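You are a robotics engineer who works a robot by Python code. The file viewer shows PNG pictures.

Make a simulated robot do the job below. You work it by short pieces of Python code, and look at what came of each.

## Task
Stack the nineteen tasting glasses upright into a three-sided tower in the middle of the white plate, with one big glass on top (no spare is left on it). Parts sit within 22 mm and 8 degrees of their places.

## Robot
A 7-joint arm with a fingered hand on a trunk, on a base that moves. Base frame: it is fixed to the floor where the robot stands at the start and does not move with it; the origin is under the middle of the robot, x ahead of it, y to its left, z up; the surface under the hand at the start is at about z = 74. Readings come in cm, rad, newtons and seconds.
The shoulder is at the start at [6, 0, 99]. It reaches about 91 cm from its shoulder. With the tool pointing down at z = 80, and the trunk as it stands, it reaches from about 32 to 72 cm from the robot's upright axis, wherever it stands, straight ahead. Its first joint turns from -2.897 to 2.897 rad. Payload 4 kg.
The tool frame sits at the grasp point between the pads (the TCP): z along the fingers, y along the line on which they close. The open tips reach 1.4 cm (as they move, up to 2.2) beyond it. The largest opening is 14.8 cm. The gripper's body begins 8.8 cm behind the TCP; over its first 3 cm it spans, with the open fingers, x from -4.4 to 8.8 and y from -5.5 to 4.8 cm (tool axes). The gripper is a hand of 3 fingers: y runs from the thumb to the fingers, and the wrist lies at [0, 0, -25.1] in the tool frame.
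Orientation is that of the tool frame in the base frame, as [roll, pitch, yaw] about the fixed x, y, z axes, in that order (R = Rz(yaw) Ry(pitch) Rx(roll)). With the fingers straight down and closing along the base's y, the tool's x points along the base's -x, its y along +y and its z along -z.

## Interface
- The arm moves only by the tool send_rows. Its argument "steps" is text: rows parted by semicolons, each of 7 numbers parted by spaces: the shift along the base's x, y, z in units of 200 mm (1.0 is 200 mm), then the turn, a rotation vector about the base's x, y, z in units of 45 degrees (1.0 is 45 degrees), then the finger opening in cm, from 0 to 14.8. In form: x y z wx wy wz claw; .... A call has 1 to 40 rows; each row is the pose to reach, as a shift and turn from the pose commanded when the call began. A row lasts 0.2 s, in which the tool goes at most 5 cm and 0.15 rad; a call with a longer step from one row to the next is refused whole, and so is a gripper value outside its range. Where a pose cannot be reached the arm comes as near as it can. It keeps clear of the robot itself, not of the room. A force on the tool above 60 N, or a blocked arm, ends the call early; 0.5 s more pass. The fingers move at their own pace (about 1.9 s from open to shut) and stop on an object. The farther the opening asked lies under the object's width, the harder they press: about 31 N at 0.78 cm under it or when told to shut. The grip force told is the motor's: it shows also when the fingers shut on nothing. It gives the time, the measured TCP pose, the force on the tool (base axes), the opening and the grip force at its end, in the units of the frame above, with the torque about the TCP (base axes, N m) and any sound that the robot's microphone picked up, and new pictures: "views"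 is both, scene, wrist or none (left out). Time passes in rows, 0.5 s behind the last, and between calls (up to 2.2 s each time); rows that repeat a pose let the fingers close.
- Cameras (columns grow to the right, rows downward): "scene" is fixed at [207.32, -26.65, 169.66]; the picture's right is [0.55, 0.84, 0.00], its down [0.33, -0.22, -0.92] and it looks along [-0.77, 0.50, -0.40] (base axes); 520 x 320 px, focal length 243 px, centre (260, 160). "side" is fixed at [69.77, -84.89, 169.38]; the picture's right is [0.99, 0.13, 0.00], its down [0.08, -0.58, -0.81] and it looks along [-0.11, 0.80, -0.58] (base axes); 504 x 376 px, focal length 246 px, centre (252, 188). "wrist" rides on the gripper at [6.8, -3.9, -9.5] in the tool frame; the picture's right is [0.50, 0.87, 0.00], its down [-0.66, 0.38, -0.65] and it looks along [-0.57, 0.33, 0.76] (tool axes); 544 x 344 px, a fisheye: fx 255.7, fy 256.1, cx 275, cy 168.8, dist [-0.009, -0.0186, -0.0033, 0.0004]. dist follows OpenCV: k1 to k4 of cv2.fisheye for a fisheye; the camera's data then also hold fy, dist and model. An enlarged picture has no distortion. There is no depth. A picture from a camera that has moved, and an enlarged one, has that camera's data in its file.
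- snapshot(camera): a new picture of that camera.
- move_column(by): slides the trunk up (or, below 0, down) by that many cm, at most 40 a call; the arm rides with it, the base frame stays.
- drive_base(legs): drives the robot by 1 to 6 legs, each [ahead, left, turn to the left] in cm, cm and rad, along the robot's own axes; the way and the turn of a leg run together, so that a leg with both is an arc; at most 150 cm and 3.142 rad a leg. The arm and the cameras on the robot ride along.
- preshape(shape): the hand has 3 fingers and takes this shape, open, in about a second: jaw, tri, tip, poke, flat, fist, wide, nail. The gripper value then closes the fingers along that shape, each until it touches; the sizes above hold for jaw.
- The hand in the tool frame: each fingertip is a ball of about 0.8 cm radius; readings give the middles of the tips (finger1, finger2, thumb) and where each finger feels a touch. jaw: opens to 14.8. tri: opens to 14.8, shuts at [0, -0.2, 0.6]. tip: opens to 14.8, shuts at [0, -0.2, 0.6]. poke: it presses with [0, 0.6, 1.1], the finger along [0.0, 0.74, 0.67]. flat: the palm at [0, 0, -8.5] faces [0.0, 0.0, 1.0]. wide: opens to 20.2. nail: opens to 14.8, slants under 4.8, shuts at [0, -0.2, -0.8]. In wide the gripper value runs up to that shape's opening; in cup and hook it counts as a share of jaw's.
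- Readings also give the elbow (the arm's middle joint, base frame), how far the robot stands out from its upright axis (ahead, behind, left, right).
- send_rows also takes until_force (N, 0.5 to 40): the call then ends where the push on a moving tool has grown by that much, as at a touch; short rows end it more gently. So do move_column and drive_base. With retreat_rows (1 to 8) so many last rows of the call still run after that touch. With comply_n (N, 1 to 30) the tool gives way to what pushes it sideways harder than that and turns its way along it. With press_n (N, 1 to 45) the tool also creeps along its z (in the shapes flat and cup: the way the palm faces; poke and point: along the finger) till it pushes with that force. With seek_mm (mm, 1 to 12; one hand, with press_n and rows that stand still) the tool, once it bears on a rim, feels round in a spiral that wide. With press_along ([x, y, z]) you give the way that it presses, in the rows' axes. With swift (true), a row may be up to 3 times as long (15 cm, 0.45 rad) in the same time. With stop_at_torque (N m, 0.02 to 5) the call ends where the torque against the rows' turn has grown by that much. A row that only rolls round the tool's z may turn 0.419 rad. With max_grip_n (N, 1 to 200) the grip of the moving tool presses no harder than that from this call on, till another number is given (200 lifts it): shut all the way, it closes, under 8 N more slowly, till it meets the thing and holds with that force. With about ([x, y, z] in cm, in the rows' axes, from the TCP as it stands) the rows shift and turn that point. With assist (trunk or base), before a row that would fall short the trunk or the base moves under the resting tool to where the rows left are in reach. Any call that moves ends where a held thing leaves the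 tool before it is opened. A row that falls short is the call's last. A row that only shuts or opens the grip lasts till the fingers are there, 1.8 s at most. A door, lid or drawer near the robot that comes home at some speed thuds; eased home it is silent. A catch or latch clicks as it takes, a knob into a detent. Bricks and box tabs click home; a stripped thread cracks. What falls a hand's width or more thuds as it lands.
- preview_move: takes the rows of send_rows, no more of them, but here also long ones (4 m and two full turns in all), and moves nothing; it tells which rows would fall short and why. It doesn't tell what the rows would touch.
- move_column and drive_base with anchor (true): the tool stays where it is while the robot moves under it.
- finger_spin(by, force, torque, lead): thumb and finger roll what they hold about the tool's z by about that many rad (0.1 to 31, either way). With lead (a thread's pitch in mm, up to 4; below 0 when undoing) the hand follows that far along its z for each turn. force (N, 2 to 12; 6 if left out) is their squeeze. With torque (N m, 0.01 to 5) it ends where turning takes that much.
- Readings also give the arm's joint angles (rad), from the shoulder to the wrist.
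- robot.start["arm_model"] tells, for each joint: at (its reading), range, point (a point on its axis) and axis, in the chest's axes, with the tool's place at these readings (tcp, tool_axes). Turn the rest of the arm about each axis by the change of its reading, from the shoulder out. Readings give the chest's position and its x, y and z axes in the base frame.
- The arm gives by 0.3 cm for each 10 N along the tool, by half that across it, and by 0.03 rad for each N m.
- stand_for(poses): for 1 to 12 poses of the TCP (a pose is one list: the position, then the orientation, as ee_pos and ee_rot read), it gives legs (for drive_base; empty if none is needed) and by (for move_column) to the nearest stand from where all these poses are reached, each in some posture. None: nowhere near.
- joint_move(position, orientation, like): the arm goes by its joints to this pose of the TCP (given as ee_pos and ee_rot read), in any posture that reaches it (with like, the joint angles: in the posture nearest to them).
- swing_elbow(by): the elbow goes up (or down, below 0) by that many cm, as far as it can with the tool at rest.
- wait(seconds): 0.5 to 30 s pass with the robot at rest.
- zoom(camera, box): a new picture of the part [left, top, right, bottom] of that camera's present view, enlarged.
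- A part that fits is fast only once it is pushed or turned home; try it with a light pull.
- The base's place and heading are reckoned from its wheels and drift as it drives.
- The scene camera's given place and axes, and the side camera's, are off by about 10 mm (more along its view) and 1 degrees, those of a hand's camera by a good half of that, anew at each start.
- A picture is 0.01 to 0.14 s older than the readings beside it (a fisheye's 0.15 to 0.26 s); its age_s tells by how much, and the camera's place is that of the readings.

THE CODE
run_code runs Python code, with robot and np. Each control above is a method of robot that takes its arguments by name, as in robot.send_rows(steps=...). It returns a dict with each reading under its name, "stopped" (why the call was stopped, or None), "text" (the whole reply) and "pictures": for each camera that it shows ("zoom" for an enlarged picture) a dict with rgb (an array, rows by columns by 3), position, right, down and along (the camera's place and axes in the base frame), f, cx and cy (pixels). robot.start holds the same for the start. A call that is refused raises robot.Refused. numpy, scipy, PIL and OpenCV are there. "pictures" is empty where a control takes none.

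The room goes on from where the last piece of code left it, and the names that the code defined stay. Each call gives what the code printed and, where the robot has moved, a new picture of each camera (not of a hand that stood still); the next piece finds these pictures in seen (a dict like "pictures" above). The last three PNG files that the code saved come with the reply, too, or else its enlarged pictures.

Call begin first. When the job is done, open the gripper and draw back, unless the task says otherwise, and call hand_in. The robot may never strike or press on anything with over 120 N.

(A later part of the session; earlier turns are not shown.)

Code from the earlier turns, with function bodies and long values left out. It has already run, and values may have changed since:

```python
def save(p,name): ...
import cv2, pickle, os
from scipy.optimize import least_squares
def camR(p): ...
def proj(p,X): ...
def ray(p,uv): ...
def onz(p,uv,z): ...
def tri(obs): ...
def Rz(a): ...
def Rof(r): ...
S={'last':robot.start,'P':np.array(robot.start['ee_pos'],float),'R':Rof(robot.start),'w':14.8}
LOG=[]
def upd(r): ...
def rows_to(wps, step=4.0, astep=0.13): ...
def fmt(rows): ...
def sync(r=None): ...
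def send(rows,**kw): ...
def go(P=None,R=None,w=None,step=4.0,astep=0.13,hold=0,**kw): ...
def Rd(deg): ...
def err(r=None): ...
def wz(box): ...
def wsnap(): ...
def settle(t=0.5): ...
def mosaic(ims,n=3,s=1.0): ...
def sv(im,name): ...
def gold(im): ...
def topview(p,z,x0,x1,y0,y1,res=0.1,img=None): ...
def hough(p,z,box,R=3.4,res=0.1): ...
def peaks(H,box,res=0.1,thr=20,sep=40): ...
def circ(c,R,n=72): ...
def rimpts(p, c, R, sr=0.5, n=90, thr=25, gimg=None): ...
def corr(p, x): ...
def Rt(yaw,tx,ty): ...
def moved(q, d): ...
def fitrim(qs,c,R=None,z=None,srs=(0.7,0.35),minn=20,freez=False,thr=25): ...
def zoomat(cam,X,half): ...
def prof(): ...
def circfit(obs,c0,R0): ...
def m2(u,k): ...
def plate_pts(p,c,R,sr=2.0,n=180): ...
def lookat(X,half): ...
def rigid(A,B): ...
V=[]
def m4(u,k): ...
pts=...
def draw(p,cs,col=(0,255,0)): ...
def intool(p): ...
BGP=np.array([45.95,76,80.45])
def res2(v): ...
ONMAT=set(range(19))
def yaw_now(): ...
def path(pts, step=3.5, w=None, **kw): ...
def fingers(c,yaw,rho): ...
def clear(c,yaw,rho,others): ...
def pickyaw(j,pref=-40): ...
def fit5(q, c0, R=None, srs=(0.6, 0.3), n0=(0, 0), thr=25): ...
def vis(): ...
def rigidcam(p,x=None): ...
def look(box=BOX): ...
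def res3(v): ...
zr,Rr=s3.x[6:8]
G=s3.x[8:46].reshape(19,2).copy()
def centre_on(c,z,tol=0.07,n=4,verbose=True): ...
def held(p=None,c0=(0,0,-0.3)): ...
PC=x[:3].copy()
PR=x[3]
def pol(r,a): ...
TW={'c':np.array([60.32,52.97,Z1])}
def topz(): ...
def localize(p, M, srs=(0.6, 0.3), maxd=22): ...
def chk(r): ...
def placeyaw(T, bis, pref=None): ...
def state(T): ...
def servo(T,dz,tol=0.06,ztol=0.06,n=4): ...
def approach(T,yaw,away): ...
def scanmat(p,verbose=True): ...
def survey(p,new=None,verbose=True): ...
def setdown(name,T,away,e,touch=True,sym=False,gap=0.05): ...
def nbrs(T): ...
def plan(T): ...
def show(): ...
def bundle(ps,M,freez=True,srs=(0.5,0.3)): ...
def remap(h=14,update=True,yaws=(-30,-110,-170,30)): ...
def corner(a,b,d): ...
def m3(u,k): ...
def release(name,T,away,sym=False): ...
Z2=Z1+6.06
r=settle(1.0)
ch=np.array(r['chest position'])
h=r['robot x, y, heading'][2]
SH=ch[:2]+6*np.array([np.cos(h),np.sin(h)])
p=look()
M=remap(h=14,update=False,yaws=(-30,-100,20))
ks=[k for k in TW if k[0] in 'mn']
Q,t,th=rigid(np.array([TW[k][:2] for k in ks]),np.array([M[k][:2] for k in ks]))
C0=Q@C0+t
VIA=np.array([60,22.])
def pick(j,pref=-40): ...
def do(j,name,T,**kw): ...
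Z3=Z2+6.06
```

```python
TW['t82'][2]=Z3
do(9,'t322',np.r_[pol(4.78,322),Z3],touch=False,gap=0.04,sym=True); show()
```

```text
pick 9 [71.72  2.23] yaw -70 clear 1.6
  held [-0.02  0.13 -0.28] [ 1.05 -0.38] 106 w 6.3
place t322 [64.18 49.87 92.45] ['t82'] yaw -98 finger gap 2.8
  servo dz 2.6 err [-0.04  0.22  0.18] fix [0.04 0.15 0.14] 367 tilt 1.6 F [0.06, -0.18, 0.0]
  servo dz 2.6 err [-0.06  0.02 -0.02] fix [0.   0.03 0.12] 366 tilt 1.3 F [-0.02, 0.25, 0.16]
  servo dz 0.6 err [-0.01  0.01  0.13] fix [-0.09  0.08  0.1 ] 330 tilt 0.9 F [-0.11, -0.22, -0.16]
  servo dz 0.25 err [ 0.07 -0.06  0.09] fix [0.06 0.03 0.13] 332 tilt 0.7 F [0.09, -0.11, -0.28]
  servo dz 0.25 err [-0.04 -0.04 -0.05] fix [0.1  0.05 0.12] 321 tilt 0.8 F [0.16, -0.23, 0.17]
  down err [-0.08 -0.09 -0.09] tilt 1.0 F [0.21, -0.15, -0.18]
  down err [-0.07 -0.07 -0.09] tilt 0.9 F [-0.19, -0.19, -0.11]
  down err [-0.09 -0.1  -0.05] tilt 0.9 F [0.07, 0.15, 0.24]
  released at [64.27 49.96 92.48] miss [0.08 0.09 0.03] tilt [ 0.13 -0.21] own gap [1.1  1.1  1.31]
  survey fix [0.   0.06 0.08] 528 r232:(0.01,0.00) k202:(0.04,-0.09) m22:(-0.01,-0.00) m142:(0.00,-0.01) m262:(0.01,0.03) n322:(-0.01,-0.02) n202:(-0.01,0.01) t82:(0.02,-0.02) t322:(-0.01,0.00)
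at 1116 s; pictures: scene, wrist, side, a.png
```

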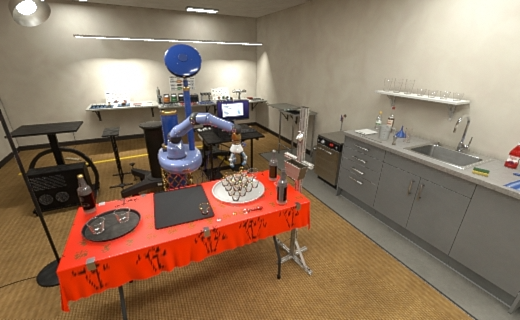

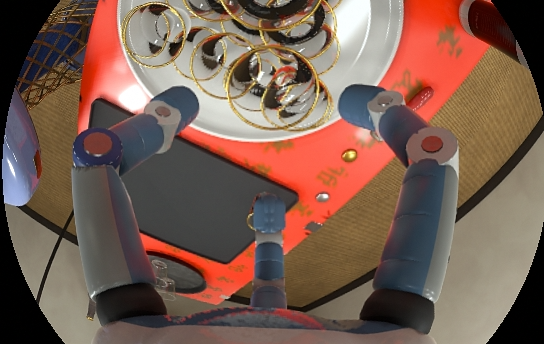

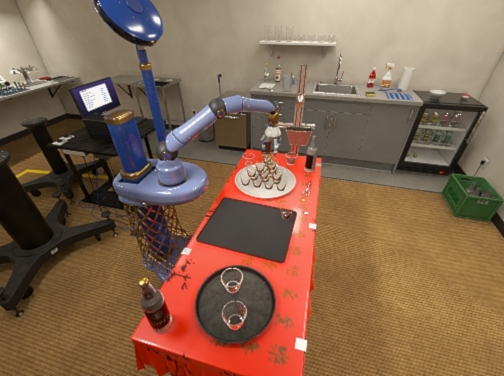

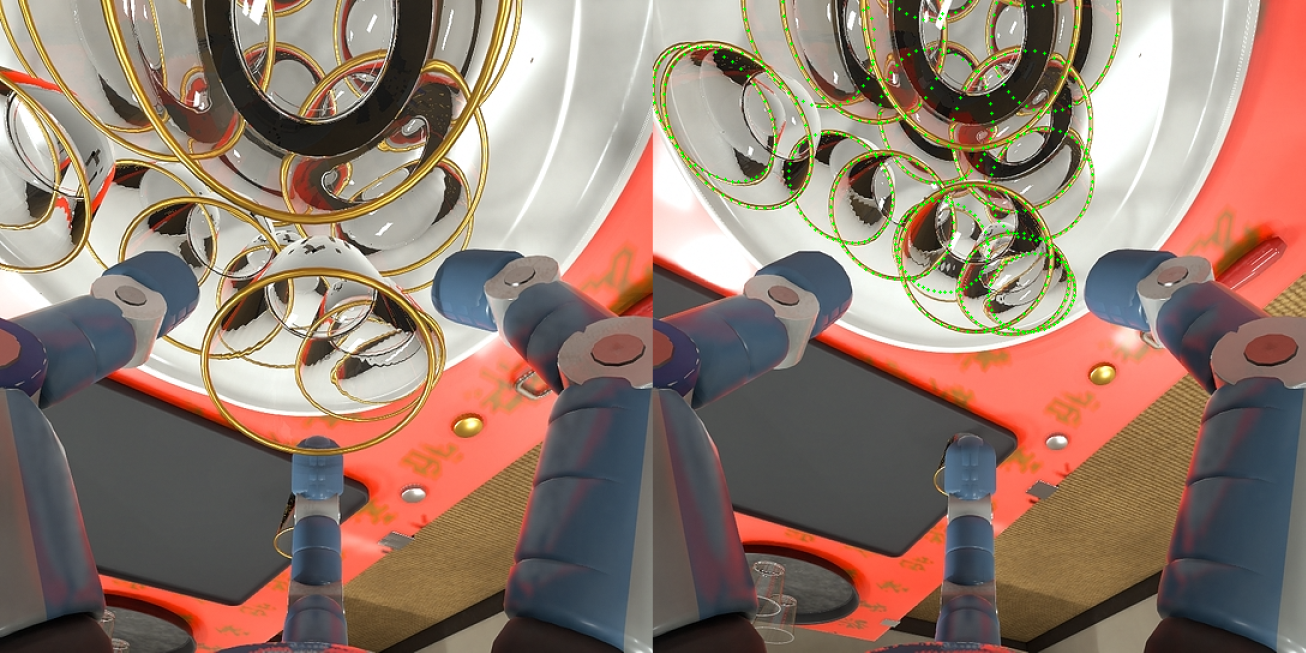

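```python
TW['t322'][2]=Z3
c=corner('t82','t322',8.25); print(c,np.linalg.norm(c-C0))
A,B=TW['t82'][:2],TW['t322'][:2]; m=(A+B)/2; n=np.array([-(B-A)[1],(B-A)[0]]); n/=np.linalg.norm(n); n=n if n@(C0-m)>0 else -n
c=m+n*np.sqrt(8.25**2-np.sum((A-B)**2)/4); print('target',c,pol(4.78,202),[round(np.linalg.norm(TW[k][:2]-c),2) for k in ('m142','m262','n202')])
assert np.linalg.norm(c-pol(4.78,202))<0.4
do(18,'t202',np.r_[c,Z3],touch=False,gap=0.04); show()
a=zoomat('side',[*C0,83],42); b=zoomat('scene',[*C0,83],43); sv(mosaic([a['rgb'],b['rgb']],2,1.4),'b.png')
```

```text
[69.25 56.53] 9.586385198695872
target [56.08 51.  ] [55.98 51.02] [np.float64(4.87), np.float64(4.7), np.float64(4.74)]
pick 18 [75.01 19.37] yaw -70 clear 1.6
  held [ 0.06  0.14 -0.38] [0.09 0.63] 110 w 6.26
place t202 [56.08 51.   92.45] ['t82', 't322'] yaw -67 finger gap 0.7
  servo dz 2.6 err [-0.23 -0.1   0.32] fix [0.04 0.04 0.12] 457 tilt 1.3 F [-0.04, -0.18, -0.07]
  servo dz 2.6 err [-0.1  -0.01  0.05] fix [0.06 0.1  0.  ] 479 tilt 1.1 F [0.06, -0.14, -0.03]
  servo dz 0.6 err [ 0.02 -0.03 -0.01] fix [ 0.04  0.06 -0.  ] 436 tilt 0.8 F [0.19, -0.08, -0.02]
  servo dz 0.25 err [ 0.    0.03 -0.03] fix [-0.02  0.02  0.03] 439 tilt 1.1 F [0.21, 0.04, -0.16]
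  down err [-0.01  0.01 -0.08] tilt 1.0 F [0.1, -0.39, -0.05]
  down err [ 0.04  0.09 -0.05] tilt 1.1 F [0.3, 0.35, 0.11]
  released at [56.06 50.9  92.45] miss [-0.02 -0.1   0.  ] tilt [0.23 0.05] own gap [0.88 0.99 1.9 ]
  survey fix [0.04 0.04 0.03] 662 r112:(-0.02,-0.02) r172:(-0.00,-0.01) k202:(0.03,0.01) k82:(-0.03,-0.02) m142:(-0.03,-0.02) n82:(-0.02,-0.01) n322:(0.27,0.07) n202:(0.01,0.02) t82:(0.01,-0.00) t322:(0.05,0.00) t202:(-0.00,-0.00)
at 1158 s; pictures: scene, wrist, side, a.png, b.png
```

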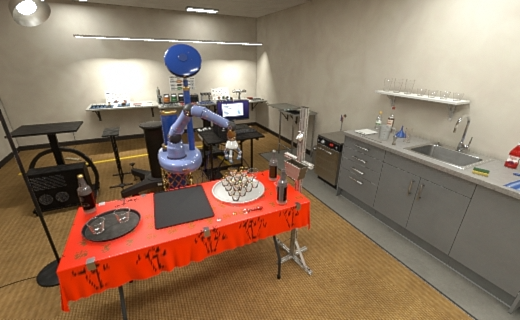

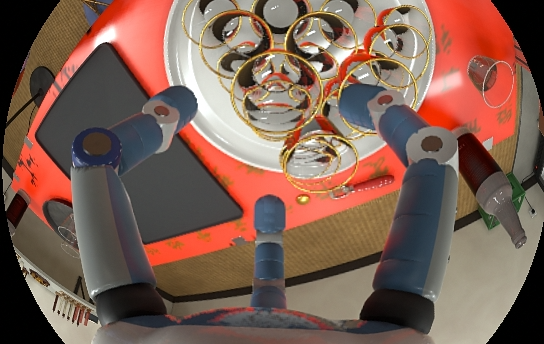

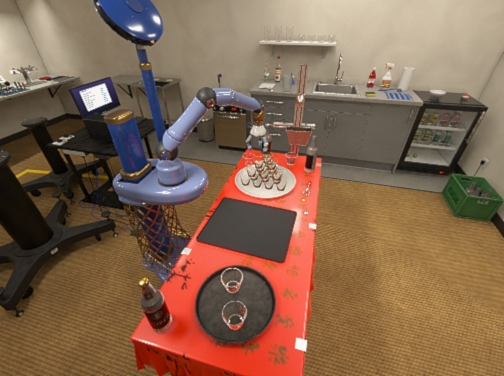

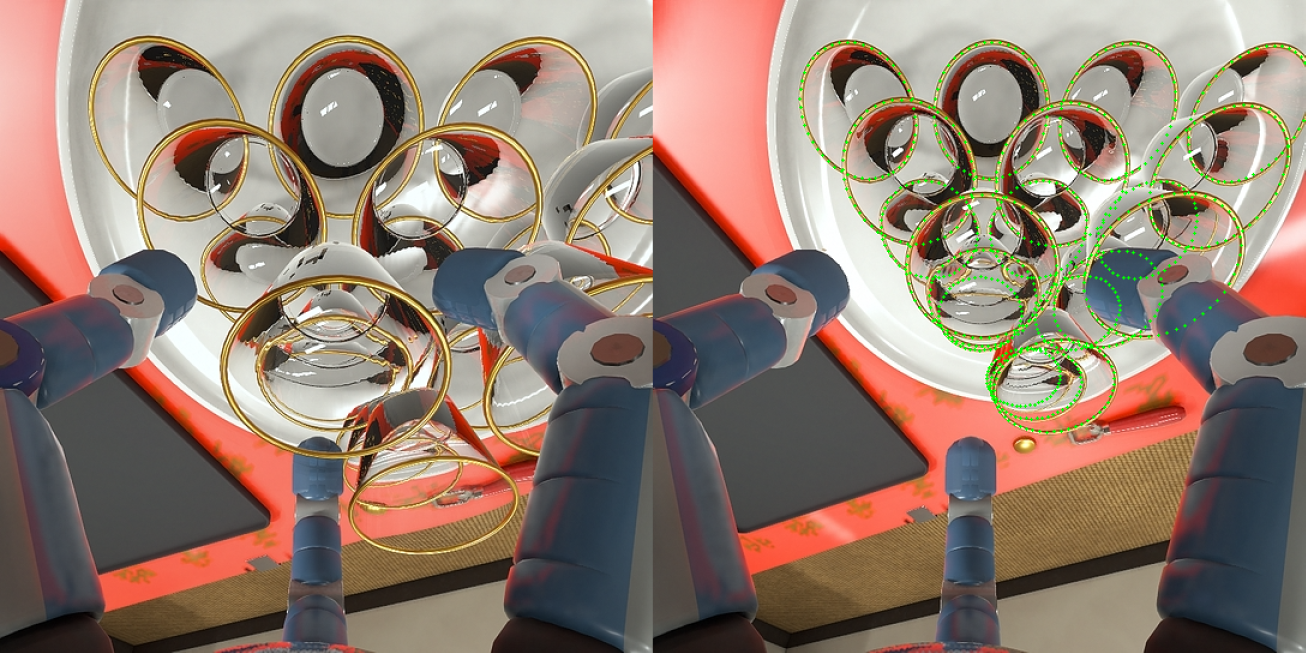

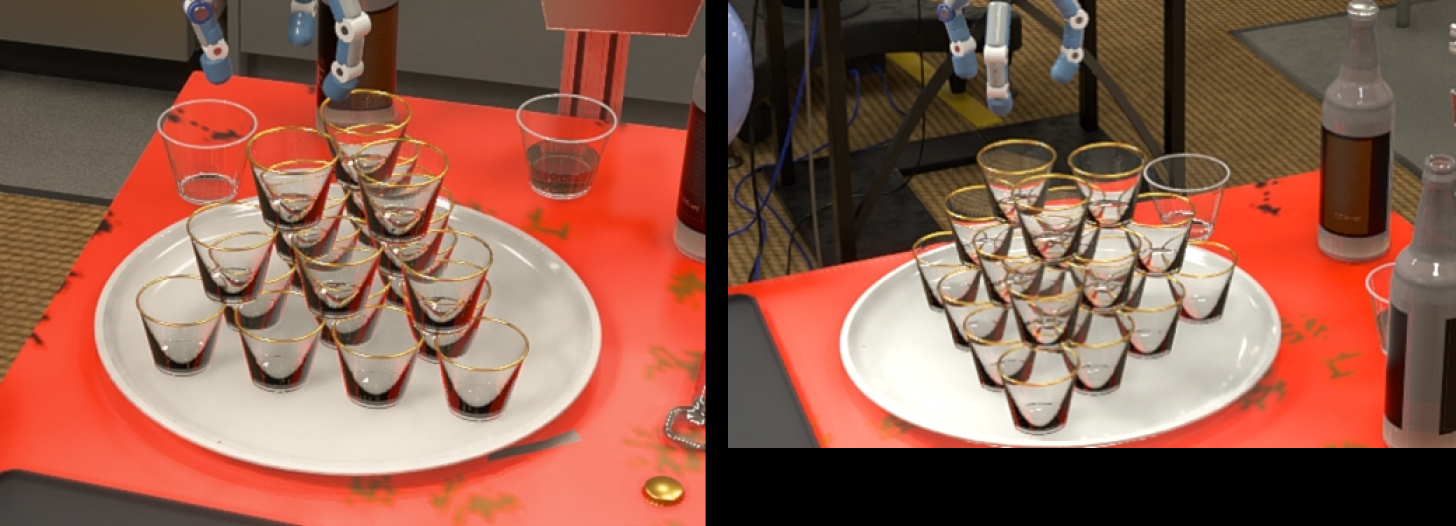

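```python
TW['t202'][2]=Z3
def whitepic(p):
    q=dict(p); g=cv2.GaussianBlur(p['rgb'][...,2].astype(np.float32),(0,0),0.8); q['g']=g; return q
chk(path([([44,60,101],-30)],w=11.0,step=2.5)); chk(path([([BGP[0],BGP[1]-1,90],-20)],step=2.5)); chk(path([([BGP[0],BGP[1],85.5],-20)],step=1.5)); r=settle(1.0)
p=whitepic(look()); print(r['width'],err())
for R in (4.3,4.35,4.4): print(R,fit5(p,BGP,R=R,srs=(0.7,0.3),thr=20))
o=fit5(p,BGP,R=4.37,srs=(0.7,0.3),thr=20)
sv(draw(p,[(o[0][:3],4.37)]),'a.png')
```

```text
10.72 (array([-0.05,  0.05, -0.03]), array([-0.13, -0.08, -0.2 ]))
4.3 (array([46.06, 75.88, 80.89,  0.  ,  0.01]), 99, 0.006600847921744979)
4.35 (array([46.15, 75.9 , 80.72,  0.  ,  0.01]), 100, 0.006447343938702943)
4.4 (array([46.24, 75.91, 80.55,  0.  ,  0.01]), 101, 0.0066409354331113946)
at 1164 s; pictures: scene, wrist, side, a.png
```

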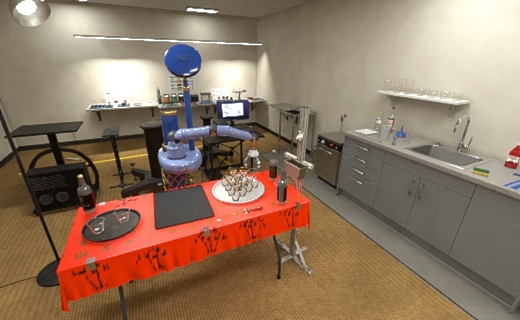

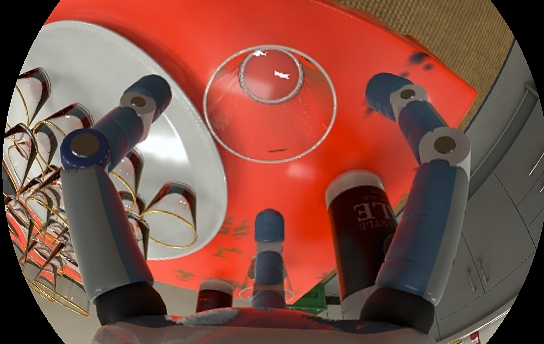

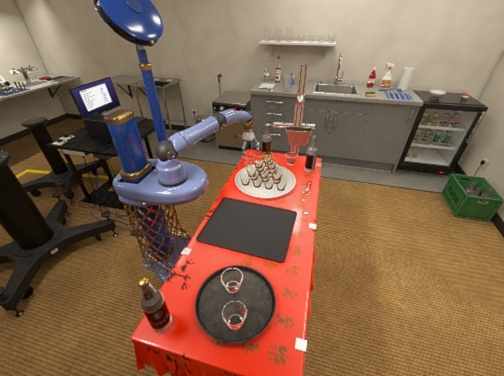

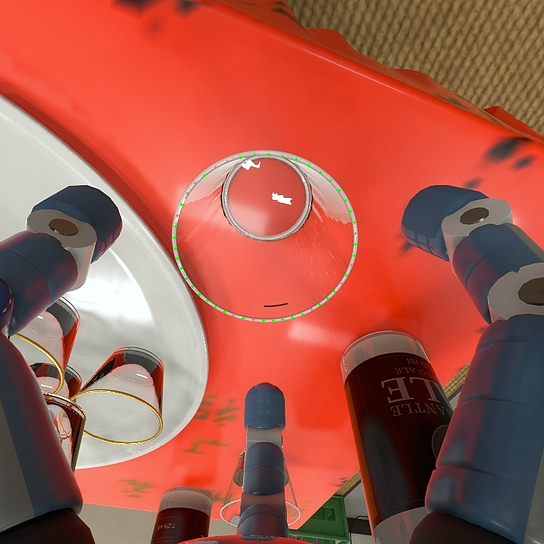

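```python
pa=p
chk(go(S['P']+np.r_[o[0][:2]-p['ee'][:2],-2.5],step=1.0)); settle(1.0); pb=whitepic(look())
ob=[(q,rimpts(q,o[0][:3],4.37,0.5,thr=20)) for q in (pa,pb)]; print(circfit(ob,o[0][:3],4.37))
ob2=[(rigidcam(V[2+k]),m4(pts[k],k)) for k in range(4)]; x,rs=circfit(ob2,[60,41.8,81],4.4); print('on plate',x,rs)
RB=4.39
o=fit5(pb,o[0][:3],R=RB,thr=20); e=o[0][:3]-pb['ee']; print(o,e)
chk(go(S['P']+e+[0,0,-0.45],step=0.7)); settle(1.0)
def heldbig(c0=(0,0,-0.45)):
    p=whitepic(look()); return fit5(intool(p),c0,R=RB,thr=15),p
o,p=heldbig(); print('before',o,np.degrees(o[0][3:])); 
assert np.abs(o[0][:2]).max()<0.35
r=go(None,None,6.5,max_grip_n=5); r=settle(0.7); print(r['width'],r['gripper_force'],r.get('touch'),r['mean force'])
o,p=heldbig(); print('closed',o,np.degrees(o[0][3:]))
assert len(r.get('touch') or [])==3
chk(go(S['P']+[0,0,1.5],step=0.5)); chk(go(S['P']+[0,0,6.5],step=1.5)); r=settle(1.0)
o,p=heldbig(); print('lifted',o,np.degrees(o[0][3:]),r['width'],r.get('touch')); HV=o[0].copy(); save(p,'a.png')
```

```text
(array([46.72, 75.95, 79.67,  4.65]), np.float64(0.012761400683080737))
on plate [59.89 41.7  81.11  4.41] 0.03313296734516369
(array([46.13, 75.85, 80.54,  0.  ,  0.  ]), 84, 0.009267156992976311) [ 0.05 -0.03 -2.31]
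before (array([ 0.1 ,  0.07, -0.49, -0.  , -0.  ]), 81, 0.007688012138956424) [-0.1  -0.13]
7.77 5.1 [[3.54, 1.97, 0.53], [-3.61, 1.96, 0.54], [-0.11, -4.31, -0.08]] [-0.11, -0.01, -0.11]
closed (array([-0.11,  0.04, -0.46, -0.  , -0.02]), 78, 0.0067845059650544215) [-0.24 -1.11]
lifted (array([-0.11,  0.04, -0.47, -0.  , -0.02]), 78, 0.00524000910992406) [-0.22 -1.25] 7.76 [[3.44, 1.97, 0.58], [-3.61, 1.89, 0.5], [-0.11, -4.28, -0.13]]
at 1173 s; pictures: scene, wrist, side, a.png
```

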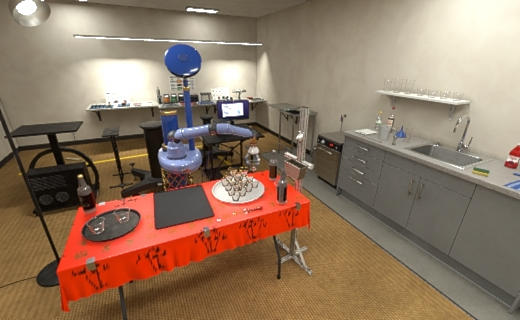

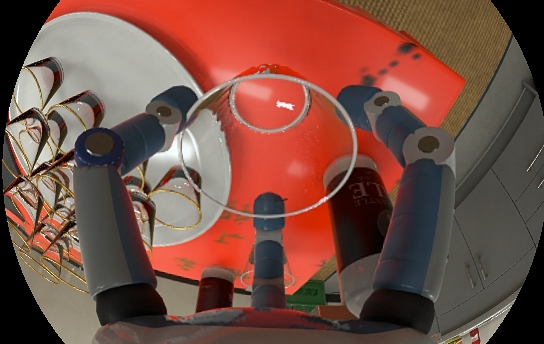

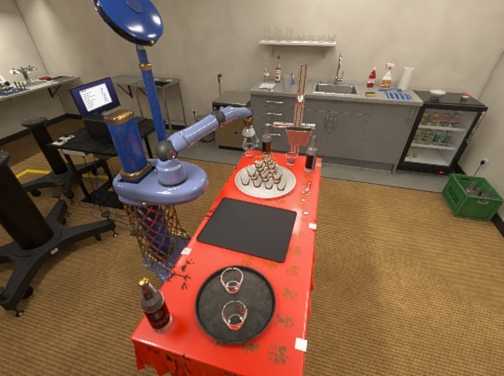

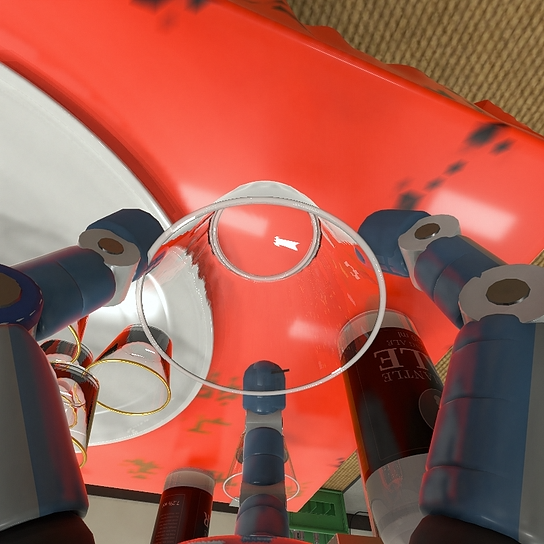

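```python
top3=np.array([TW[k][:2] for k in ('t82','t322','t202')]); 
cc=least_squares(lambda v:np.linalg.norm(top3-v[:2],axis=1)-v[2],[*C0,4.7]).x; print(cc,C0)
chk(path([([43,66,94],-25),([43,60,103],-30)],step=2)); r=settle(0.7)
o,p=heldbig(HV[:3]); print(o,np.degrees(o[0][3:]),r['width'])
if o[1]>50: HV=o[0].copy()
chk(path([([cc[0],cc[1],102.5],-8)],step=2)); 
def bigstate():
    p=look(); d,n=localize(p,[v for k,v in TW.items() if k[0] in 'tmn'])
    o=fit5(intool(whitepic(p)),HV[:3],R=RB,srs=(0.35,0.3),n0=HV[3:],thr=15)
    v=HV; nrm=np.array([v[3],v[4],1]); nrm/=np.linalg.norm(nrm)
    base=p['ee']+p['eR']@(v[:3]+6.84*nrm)-d
    return np.r_[cc[:2]-base[:2],Z3+0.11-base[2]],d,n,o,p
for dz in (3.5,2.0,1.0,0.7):
    r=settle(1.0); e,d,n,o,p=bigstate(); print('err',e,'fix',d,n,'held',o and (o[0][:3],np.degrees(o[0][3:]),o[1]),r['mean force'],r['width'])
    assert n>60 and np.abs(e[:2]).max()<1
    chk(go(S['P']+e+[0,0,dz],step=0.5))
r=settle(1.0); e,d,n,o,p=bigstate(); print('err',e,'fix',d,n,r['mean force'])
q=moved(p,np.r_[-d,0,0,0]); nrm=np.r_[HV[3:],1]
sv(draw(q,[(TW[k],Rr) for k in ('t82','t322','t202')]+[(q['ee']-d+q['eR']@(HV[:3]+6.84*nrm),2.7),(q['ee']-d+q['eR']@HV[:3],RB)]),'a.png')
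a=zoomat('side',[*C0,93],42); b=zoomat('scene',[*C0,93],43); sv(mosaic([a['rgb'],b['rgb']],2,1.4),'b.png')
```

```text
[60.43 52.83  4.78] [60.41 52.81]
(array([-0.08,  0.01, -0.54, -0.  , -0.02]), 75, 0.00831028688118396) [-0.19 -1.32] 7.73
err [-0.05  0.32 -3.52] fix [-0.05  0.03  0.09] 288 held (array([-0.08,  0.01, -0.57]), array([ 0.23, -1.44]), 107) [-0.25, -0.18, 0.14] 7.74
err [-0.08  0.01 -3.46] fix [-0.03  0.04  0.08] 297 held (array([-0.09,  0.01, -0.57]), array([ 0.27, -1.41]), 104) [-0.03, 0.03, -0.2] 7.74
err [-0.04 -0.12 -2.02] fix [ 0.05  0.06 -0.01] 276 held (array([-0.1 , -0.01, -0.56]), array([ 0.02, -1.39]), 103) [-0.09, 0.04, -0.12] 7.72
err [ 0.02  0.03 -0.95] fix [ 0.09 -0.03  0.06] 278 held (array([-0.1 , -0.01, -0.56]), array([-0.01, -1.42]), 107) [0.13, -0.13, 0.07] 7.72
err [-0.01  0.   -0.73] fix [0.01 0.08 0.03] 260 [-0.06, 0.09, -0.24]
at 1187 s; pictures: scene, wrist, side, a.png, b.png
```

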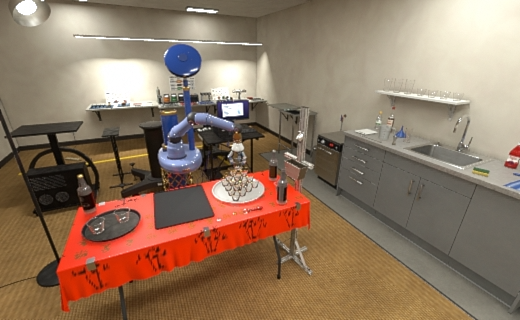

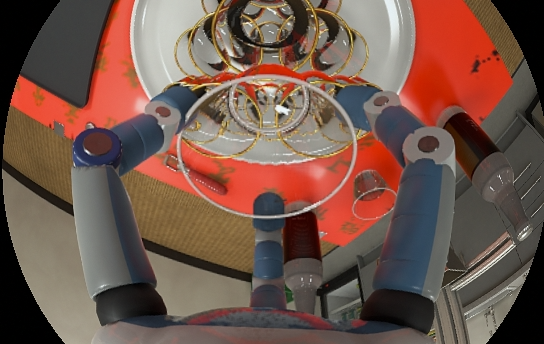

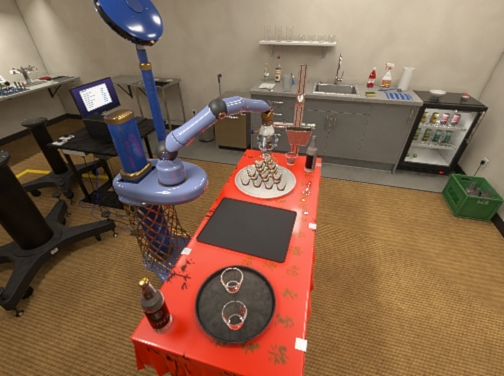

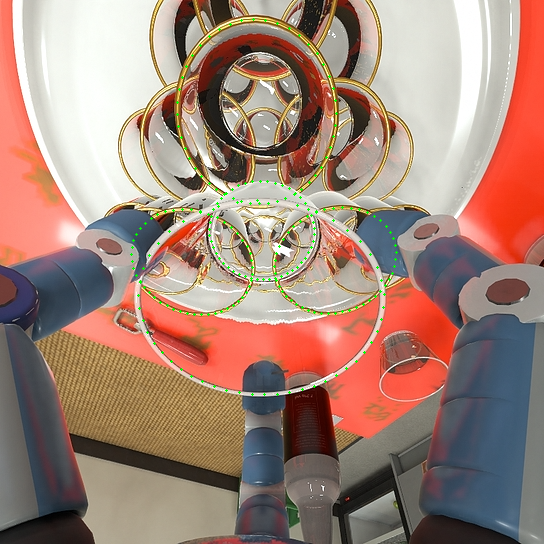

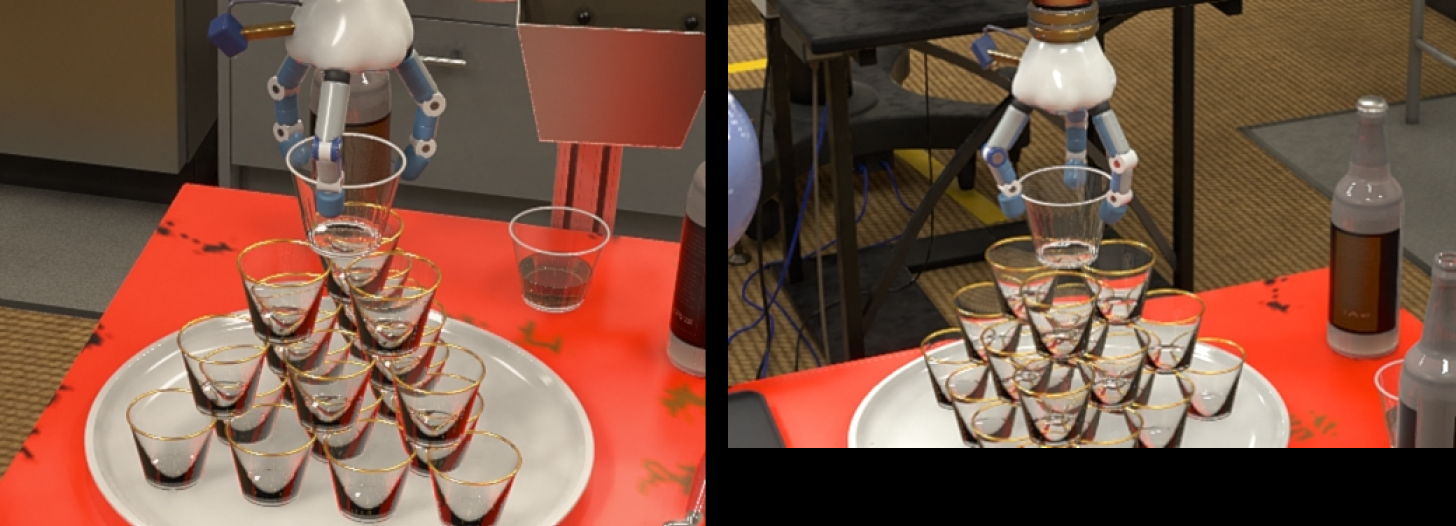

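```python
chk(go(S['P']+[0,0,-0.33],step=0.3))
for i in range(16):
    r=settle(2.0); e,d,n,o,p=bigstate(); sv_=survey(p,verbose=False)
    print('gap',round(-e[2],2),e[:2],'F',r['mean force'],o and (o[0][:3],np.degrees(o[0][3:])),{k:np.round(sv_[k],2).tolist() for k in ('t202','n202') if k in sv_})
    if r['mean force'][2]>0.28 or e[2]>0.3: break
    chk(go(S['P']+np.r_[(e[:2]*0.6 if -e[2]>0.25 else [0,0]),-0.05]))
save(p,'a.png')
```

```text
gap 0.4 [-0.02  0.  ] F [0.01, -0.17, -0.05] (array([-0.09, -0.01, -0.57]), array([ 0.1 , -1.41])) {'t202': [-0.0, 0.01]}
gap 0.4 [-0.02  0.  ] F [-0.02, 0.01, -0.05] (array([-0.09, -0.01, -0.57]), array([ 0.11, -1.42])) {'t202': [-0.0, 0.01]}
gap 0.33 [-0.04  0.04] F [0.19, -0.12, -0.24] (array([-0.09, -0.01, -0.57]), array([ 0.07, -1.42])) {'t202': [-0.0, 0.01]}
gap 0.2 [-0.06  0.02] F [-0.16, -0.17, -0.23] (array([-0.09, -0.02, -0.56]), array([-0.14, -1.43])) {'t202': [-0.0, 0.01]}
gap 0.2 [-0.06  0.02] F [-0.17, 0.0, -0.22] (array([-0.09, -0.03, -0.57]), array([-0.02, -1.25])) {'t202': [-0.0, 0.01]}
gap 0.17 [-0.01  0.09] F [-0.07, -0.02, -0.22] (array([-0.09, -0.03, -0.57]), array([ 0.12, -1.16])) {'t202': [-0.0, 0.01]}
gap 0.17 [-0.01  0.09] F [0.0, 0.06, -0.2] (array([-0.09, -0.03, -0.57]), array([ 0.14, -1.17])) {'t202': [-0.0, 0.01]}
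gap 0.1 [0.01 0.05] F [-0.13, -0.07, 0.17] (array([-0.11, -0.03, -0.55]), array([ 0.31, -1.32])) {'t202': [-0.01, 0.01]}
gap 0.07 [-0.01  0.03] F [0.01, -0.14, -0.11] (array([-0.11, -0.03, -0.53]), array([ 0.36, -1.38])) {'t202': [-0.0, 0.01]}
gap -0.05 [-0.02  0.02] F [-0.07, -0.03, 0.07] (array([-0.1 , -0.04, -0.56]), array([ 0.53, -1.39])) {'t202': [-0.0, 0.01]}
gap -0.06 [-0.02  0.02] F [-0.07, -0.16, -0.01] (array([-0.1 , -0.04, -0.56]), array([ 0.54, -1.39])) {'t202': [-0.0, 0.01]}
gap -0.07 [0.01 0.02] F [-0.06, 0.01, 1.86] (array([-0.1 , -0.05, -0.61]), array([ 0.58, -1.42])) {'t202': [0.02, 0.02]}
at 1217 s; pictures: scene, wrist, side, a.png
```

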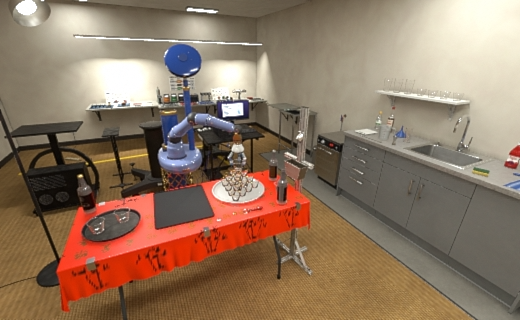

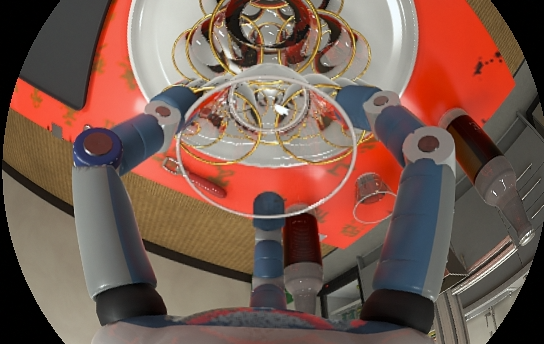

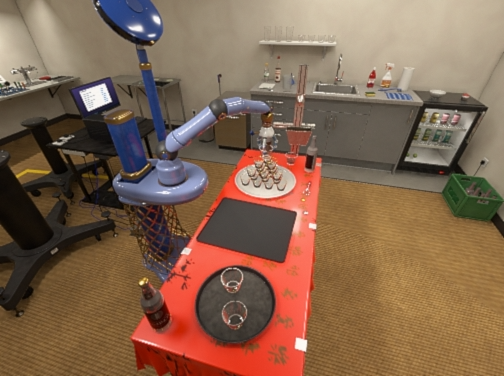

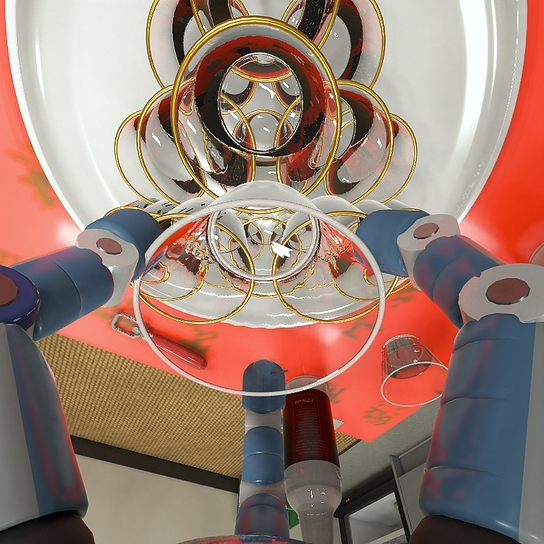

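```python
go(S['P']+[0,0,0.04],hold=3)
r=go(None,None,9.0,hold=2); r=go(None,None,11.0,hold=2); r=settle(1.0); print(r['width'],r.get('touch'),r['mean force'])
o,p=heldbig((0,0,-0.6)); d,n=localize(p,[v for k,v in TW.items() if k[0] in 'tmn']); BT=p['ee']+p['eR']@o[0][:3]-d
print(o,np.degrees(o[0][3:]),BT,BT[:2]-C0)
assert not r.get('touch') and np.abs(o[0][:2]).max()<0.5
chk(go(S['P']+[0,0,3],step=0.5)); chk(go(S['P']+[0,0,5],step=1.5)); r=settle(2.0); print(r['text'])
save(look(),'a.png')
a=zoomat('side',[*C0,87],42); b=zoomat('scene',[*C0,87],43); sv(mosaic([a['rgb'],b['rgb']],2,1.4),'b.png')
```

```text
10.81 None [0.1, -0.28, -0.33]
(array([-0.05, -0.14, -0.69,  0.  , -0.  ]), 108, 0.0037612235797341853) [ 0.2  -0.23] [60.17 53.02 99.42] [-0.24  0.21]
time: 1226.7
ee_pos: [60.24, 52.96, 106.83]
ee_rot: [-3.139, 0.004, 3.0]
force: [0.3, 0.2, -0.2]
mean force: [0.09, 0.08, -0.03]
wrist_torque: [-0.03, -0.02, -0.01]
width: 10.81
gripper_force: 0.2
shape: jaw
fingertips: [[5.5, 3.17, 0.59], [-5.37, 3.09, 0.59], [0.01, -6.28, 0.62]]
joint angles: [-0.4, 0.819, 0.689, 0.984, -0.489, 1.478, -0.609]
elbow: [36.72, 30.66, 131.73]
trunk travel left (down, up): [-54.2, 4.8]
robot x, y, heading: [5.92, 22.12, -0.138]
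stands out: [57.2, 33.0, 43.3, 31.0]
chest position: [5.72, 22.29, 110.73]
chest axes: [[0.9903, -0.1393, -0.0001], [0.1393, 0.9903, -0.0002], [0.0001, 0.0002, 1.0]]
at 1227 s; pictures: scene, wrist, side, a.png, b.png
```

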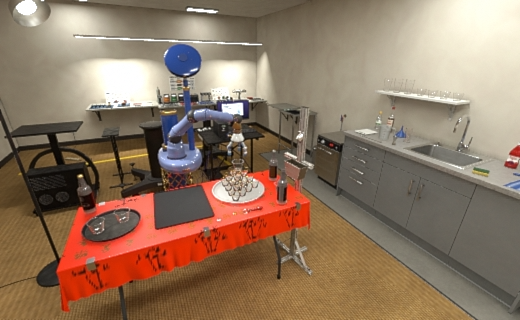

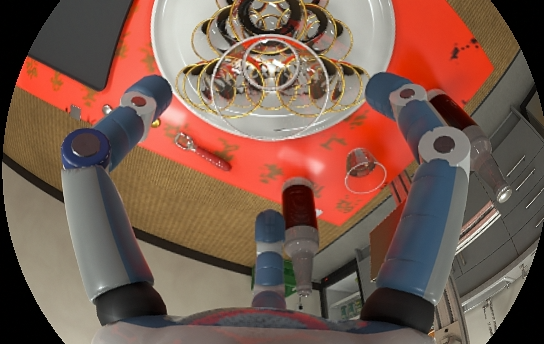

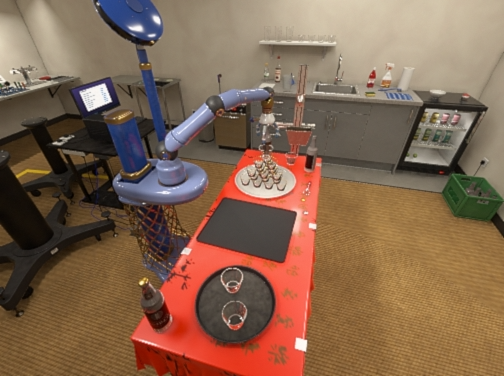

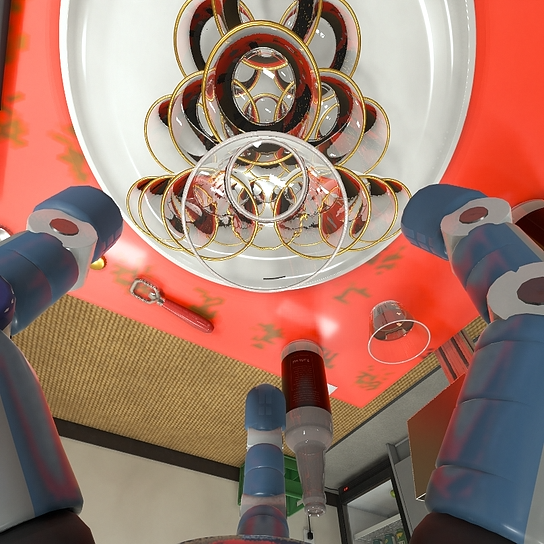

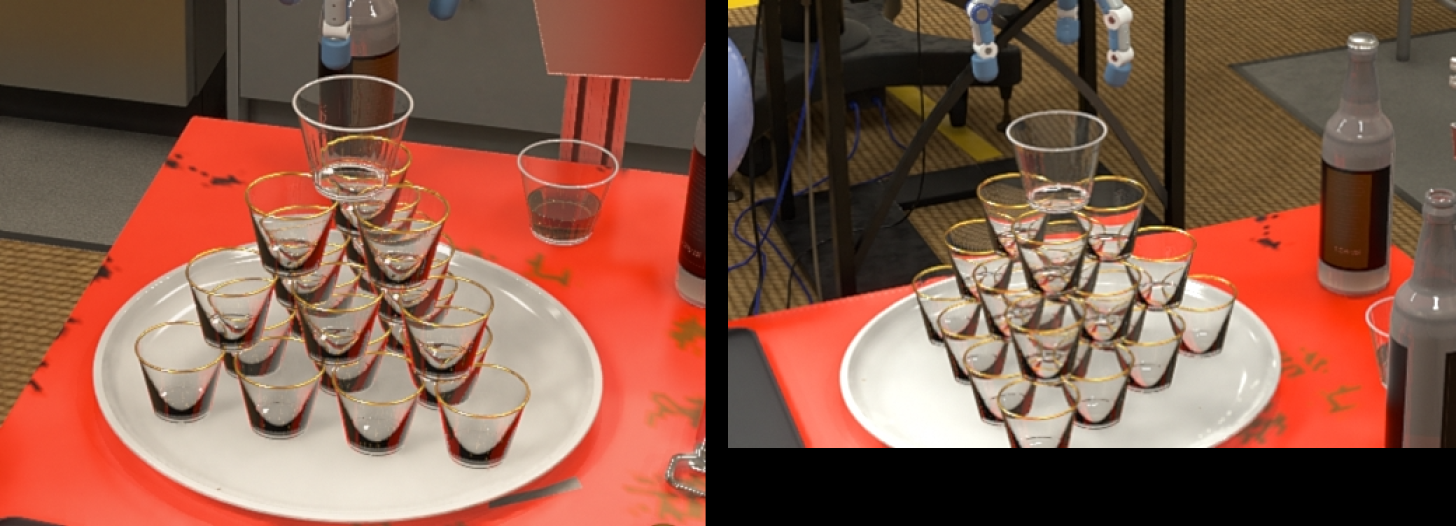

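```python
ps=[]
for P,a in (([52,50,107],-10),([54,42,107],30),([49,56,107],-55),([55,59,107],-110)):
    chk(path([(P,a)],w=14.8,step=2.5)); settle(1.0); ps.append(look((140,0,410,270)))
M,cnt,qs=bundle(ps,TW)
ob=[(q,plate_pts(q,PC,PR,1.2)) for q in qs]; ob=[o for o in ob if len(o[1])]
pc=least_squares(lambda v:np.concatenate([np.linalg.norm(onz(q,u,PC[2])[:,:2]-v[:2],axis=1)-v[2] for q,u in ob]),[*PC[:2],PR],loss='cauchy',f_scale=0.08).x; print('plate',pc)
for (k,v),n in zip(M.items(),cnt): print('  %-5s'%k,v,'moved',v-TW[k],n)
fac={'c':0,'r':1,'k':3**.5,'m':3**-.5,'n':2*3**-.5,'t':3**-.5}
for s0 in (7.2,7.6,8.0,8.4,8.7):
    er=[np.linalg.norm(v[:2]-pc[:2]-fac[k[0]]*s0*np.array([np.cos(np.radians(float(k[1:] or 0))),np.sin(np.radians(float(k[1:] or 0)))])) for k,v in M.items()]
    print('pitch',s0,'worst error cm',round(max(er),2))
chk(path([([48,40,108],-50),([44,20,108],-45)],step=2.5)); settle(1.0)
a0=zoomat('side',[*C0,86],42); r=settle(30); print(r['text']); a=zoomat('side',[*C0,86],42); b=zoomat('scene',[*C0,85],50)
df=np.abs(cv2.GaussianBlur(a0['rgb'].astype(np.float32),(0,0),1.5)-cv2.GaussianBlur(a['rgb'].astype(np.float32),(0,0),1.5)).max(2); print('picture change',df.max())
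print('sounds',[l for t_ in LOG for l in t_.split('\n') if 'sound' in l.lower() or 'thud' in l.lower() or 'heard' in l.lower()])
sv(mosaic([a['rgb'],b['rgb']],2,1.4),'b.png')
sv(mosaic([draw(q,[(v,Rr) for v in M.values()]+[(BT,RB)]) for q in qs],2,1.1),'a.png')
save(robot.zoom(camera='scene',box=[65,140,325,270])['pictures']['zoom'],'c.png')
```

```text
plate [60.46 52.87 20.35]
  c     [60.39 52.83 80.43] moved [-0.03  0.02  0.1 ] 33
  r52   [65.3  59.16 80.37] moved [0.06 0.07 0.04] 43
  r352  [68.18 51.83 80.33] moved [0. 0. 0.] 0
  r112  [57.42 60.4  80.36] moved [0.04 0.02 0.03] 121
  r292  [63.38 45.28 80.34] moved [ 0.04 -0.01  0.01] 66
  r172  [52.68 54.26 80.37] moved [0.05 0.03 0.04] 147
  r232  [55.67 46.53 80.36] moved [0.04 0.05 0.03] 104
  k202  [47.78 47.8  80.38] moved [0.06 0.04 0.05] 178
  k322  [71.29 44.53 80.28] moved [ 0.05  0.06 -0.05] 59
  k82   [62.41 66.79 80.37] moved [0.03 0.01 0.04] 109
  m22   [64.89 54.67 86.42] moved [0.05 0.05 0.03] 23
  m142  [56.69 55.86 86.41] moved [0.05 0.03 0.02] 114
  m262  [59.89 48.25 86.41] moved [0.06 0.09 0.02] 71
  n82   [61.85 62.5  86.42] moved [0.04 0.02 0.03] 125
  n322  [68.11 47.12 86.4 ] moved [0.09 0.04 0.01] 72
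  n202  [51.66 49.46 86.45] moved [0.05 0.05 0.06] 181
  t82   [61.09 57.63 92.52] moved [0.03 0.05 0.07] 164
  t322  [64.34 49.99 92.49] moved [0.08 0.03 0.04] 148
  t202  [56.08 50.94 92.52] moved [0.03 0.05 0.07] 146
pitch 7.2 worst error cm 1.59
pitch 7.6 worst error cm 0.95
pitch 8.0 worst error cm 0.49
pitch 8.4 worst error cm 0.89
pitch 8.7 worst error cm 1.41
time: 1273.4
ee_pos: [43.86, 19.91, 107.92]
ee_rot: [-3.139, 0.001, 2.353]
force: [-1.0, 0.0, -0.5]
mean force: [0.02, -0.01, 0.02]
wrist_torque: [0.01, -0.06, 0.06]
width: 14.71
gripper_force: 0.0
shape: jaw
fingertips: [[7.06, 4.12, 0.58], [-7.09, 4.11, 0.58], [-0.01, -8.17, 0.57]]
joint angles: [0.239, -0.061, 0.321, 2.096, 0.019, 1.103, -0.85]
elbow: [13.38, 22.05, 144.48]
trunk travel left (down, up): [-54.2, 4.8]
robot x, y, heading: [5.92, 22.12, -0.138]
stands out: [47.2, 33.0, 32.4, 31.0]
chest position: [5.78, 22.3, 110.59]
chest axes: [[0.9903, -0.1393, 0.0], [0.1393, 0.9903, -0.0001], [0.0, 0.0001, 1.0]]
picture change 4.8371353
sounds []
at 1273 s; pictures: scene, wrist, side, b.png, a.png, c.png
```

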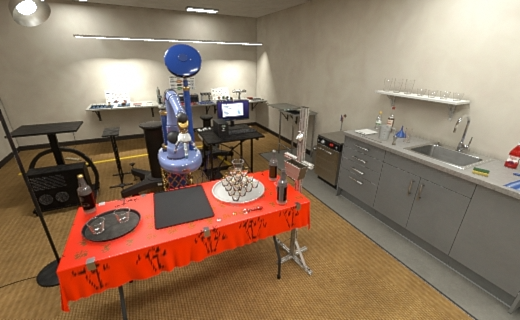

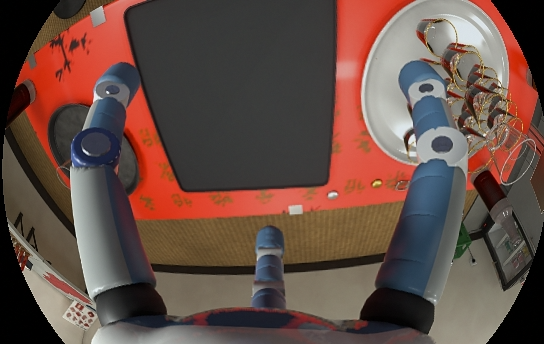

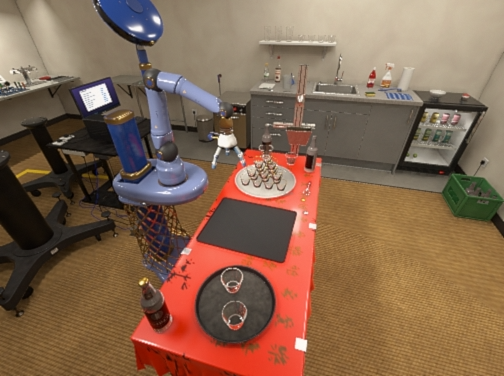

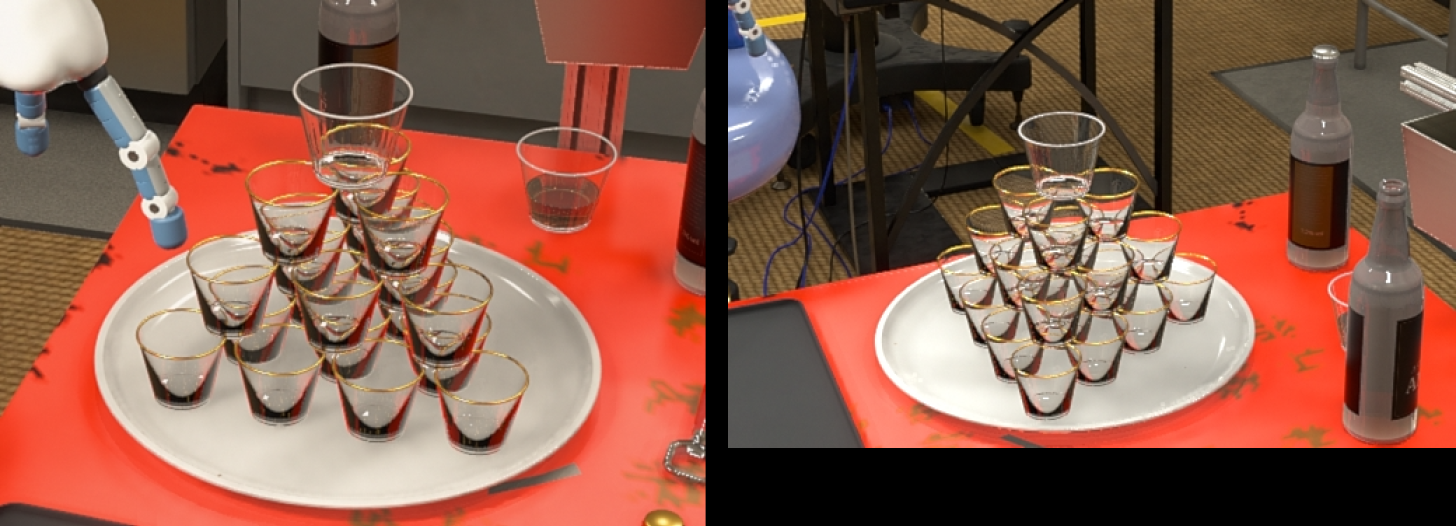

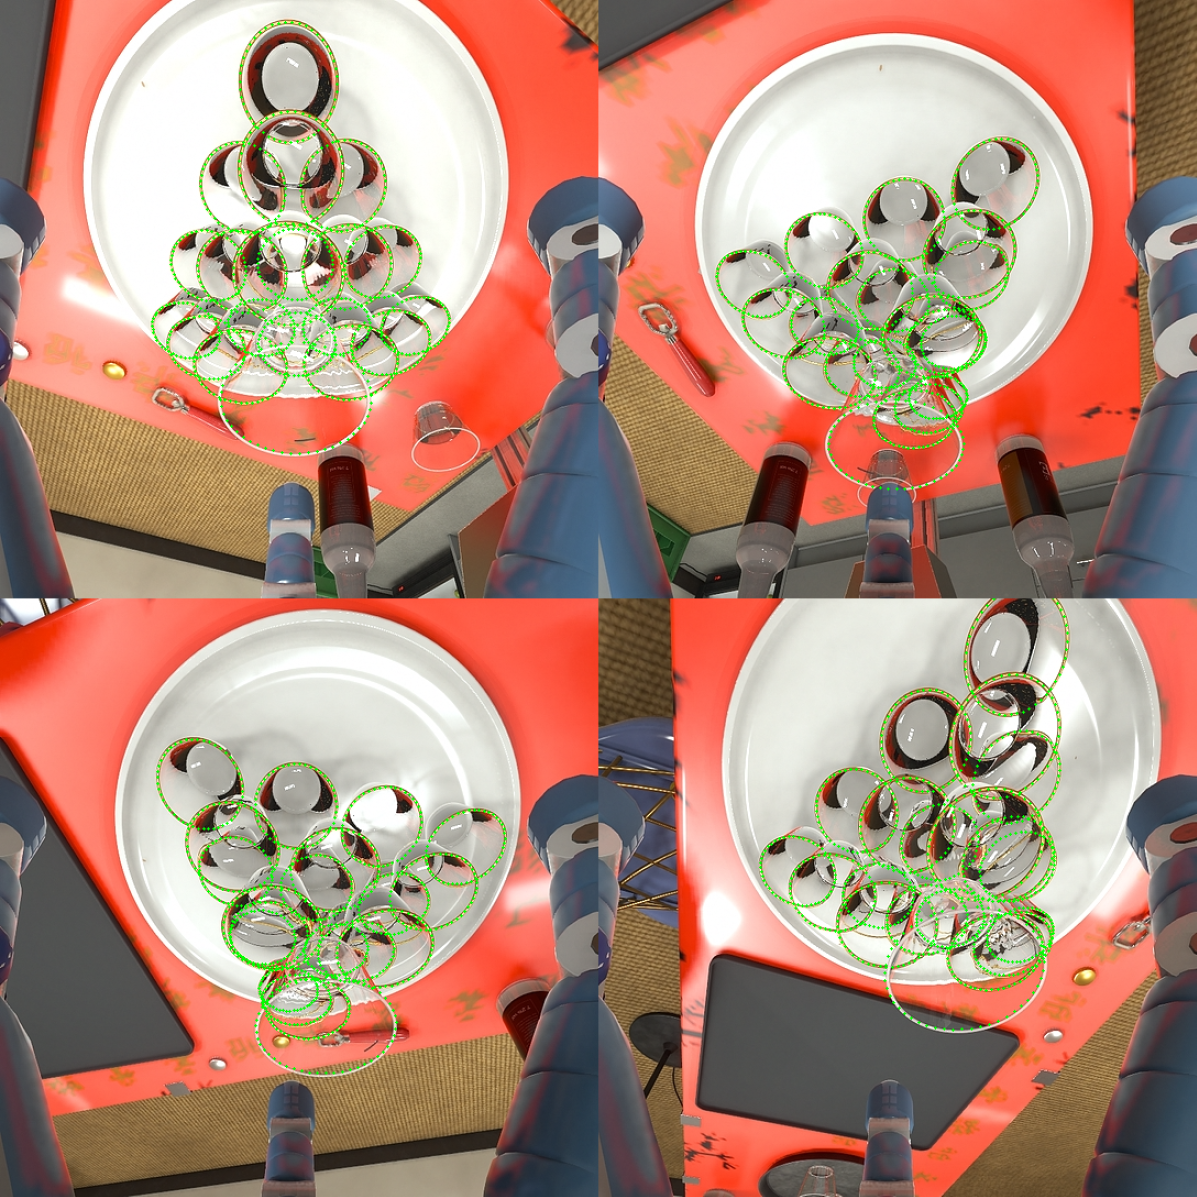

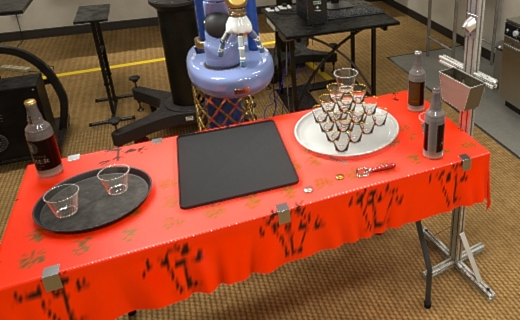

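Request:
hand_in()

```text
Handed in.
```

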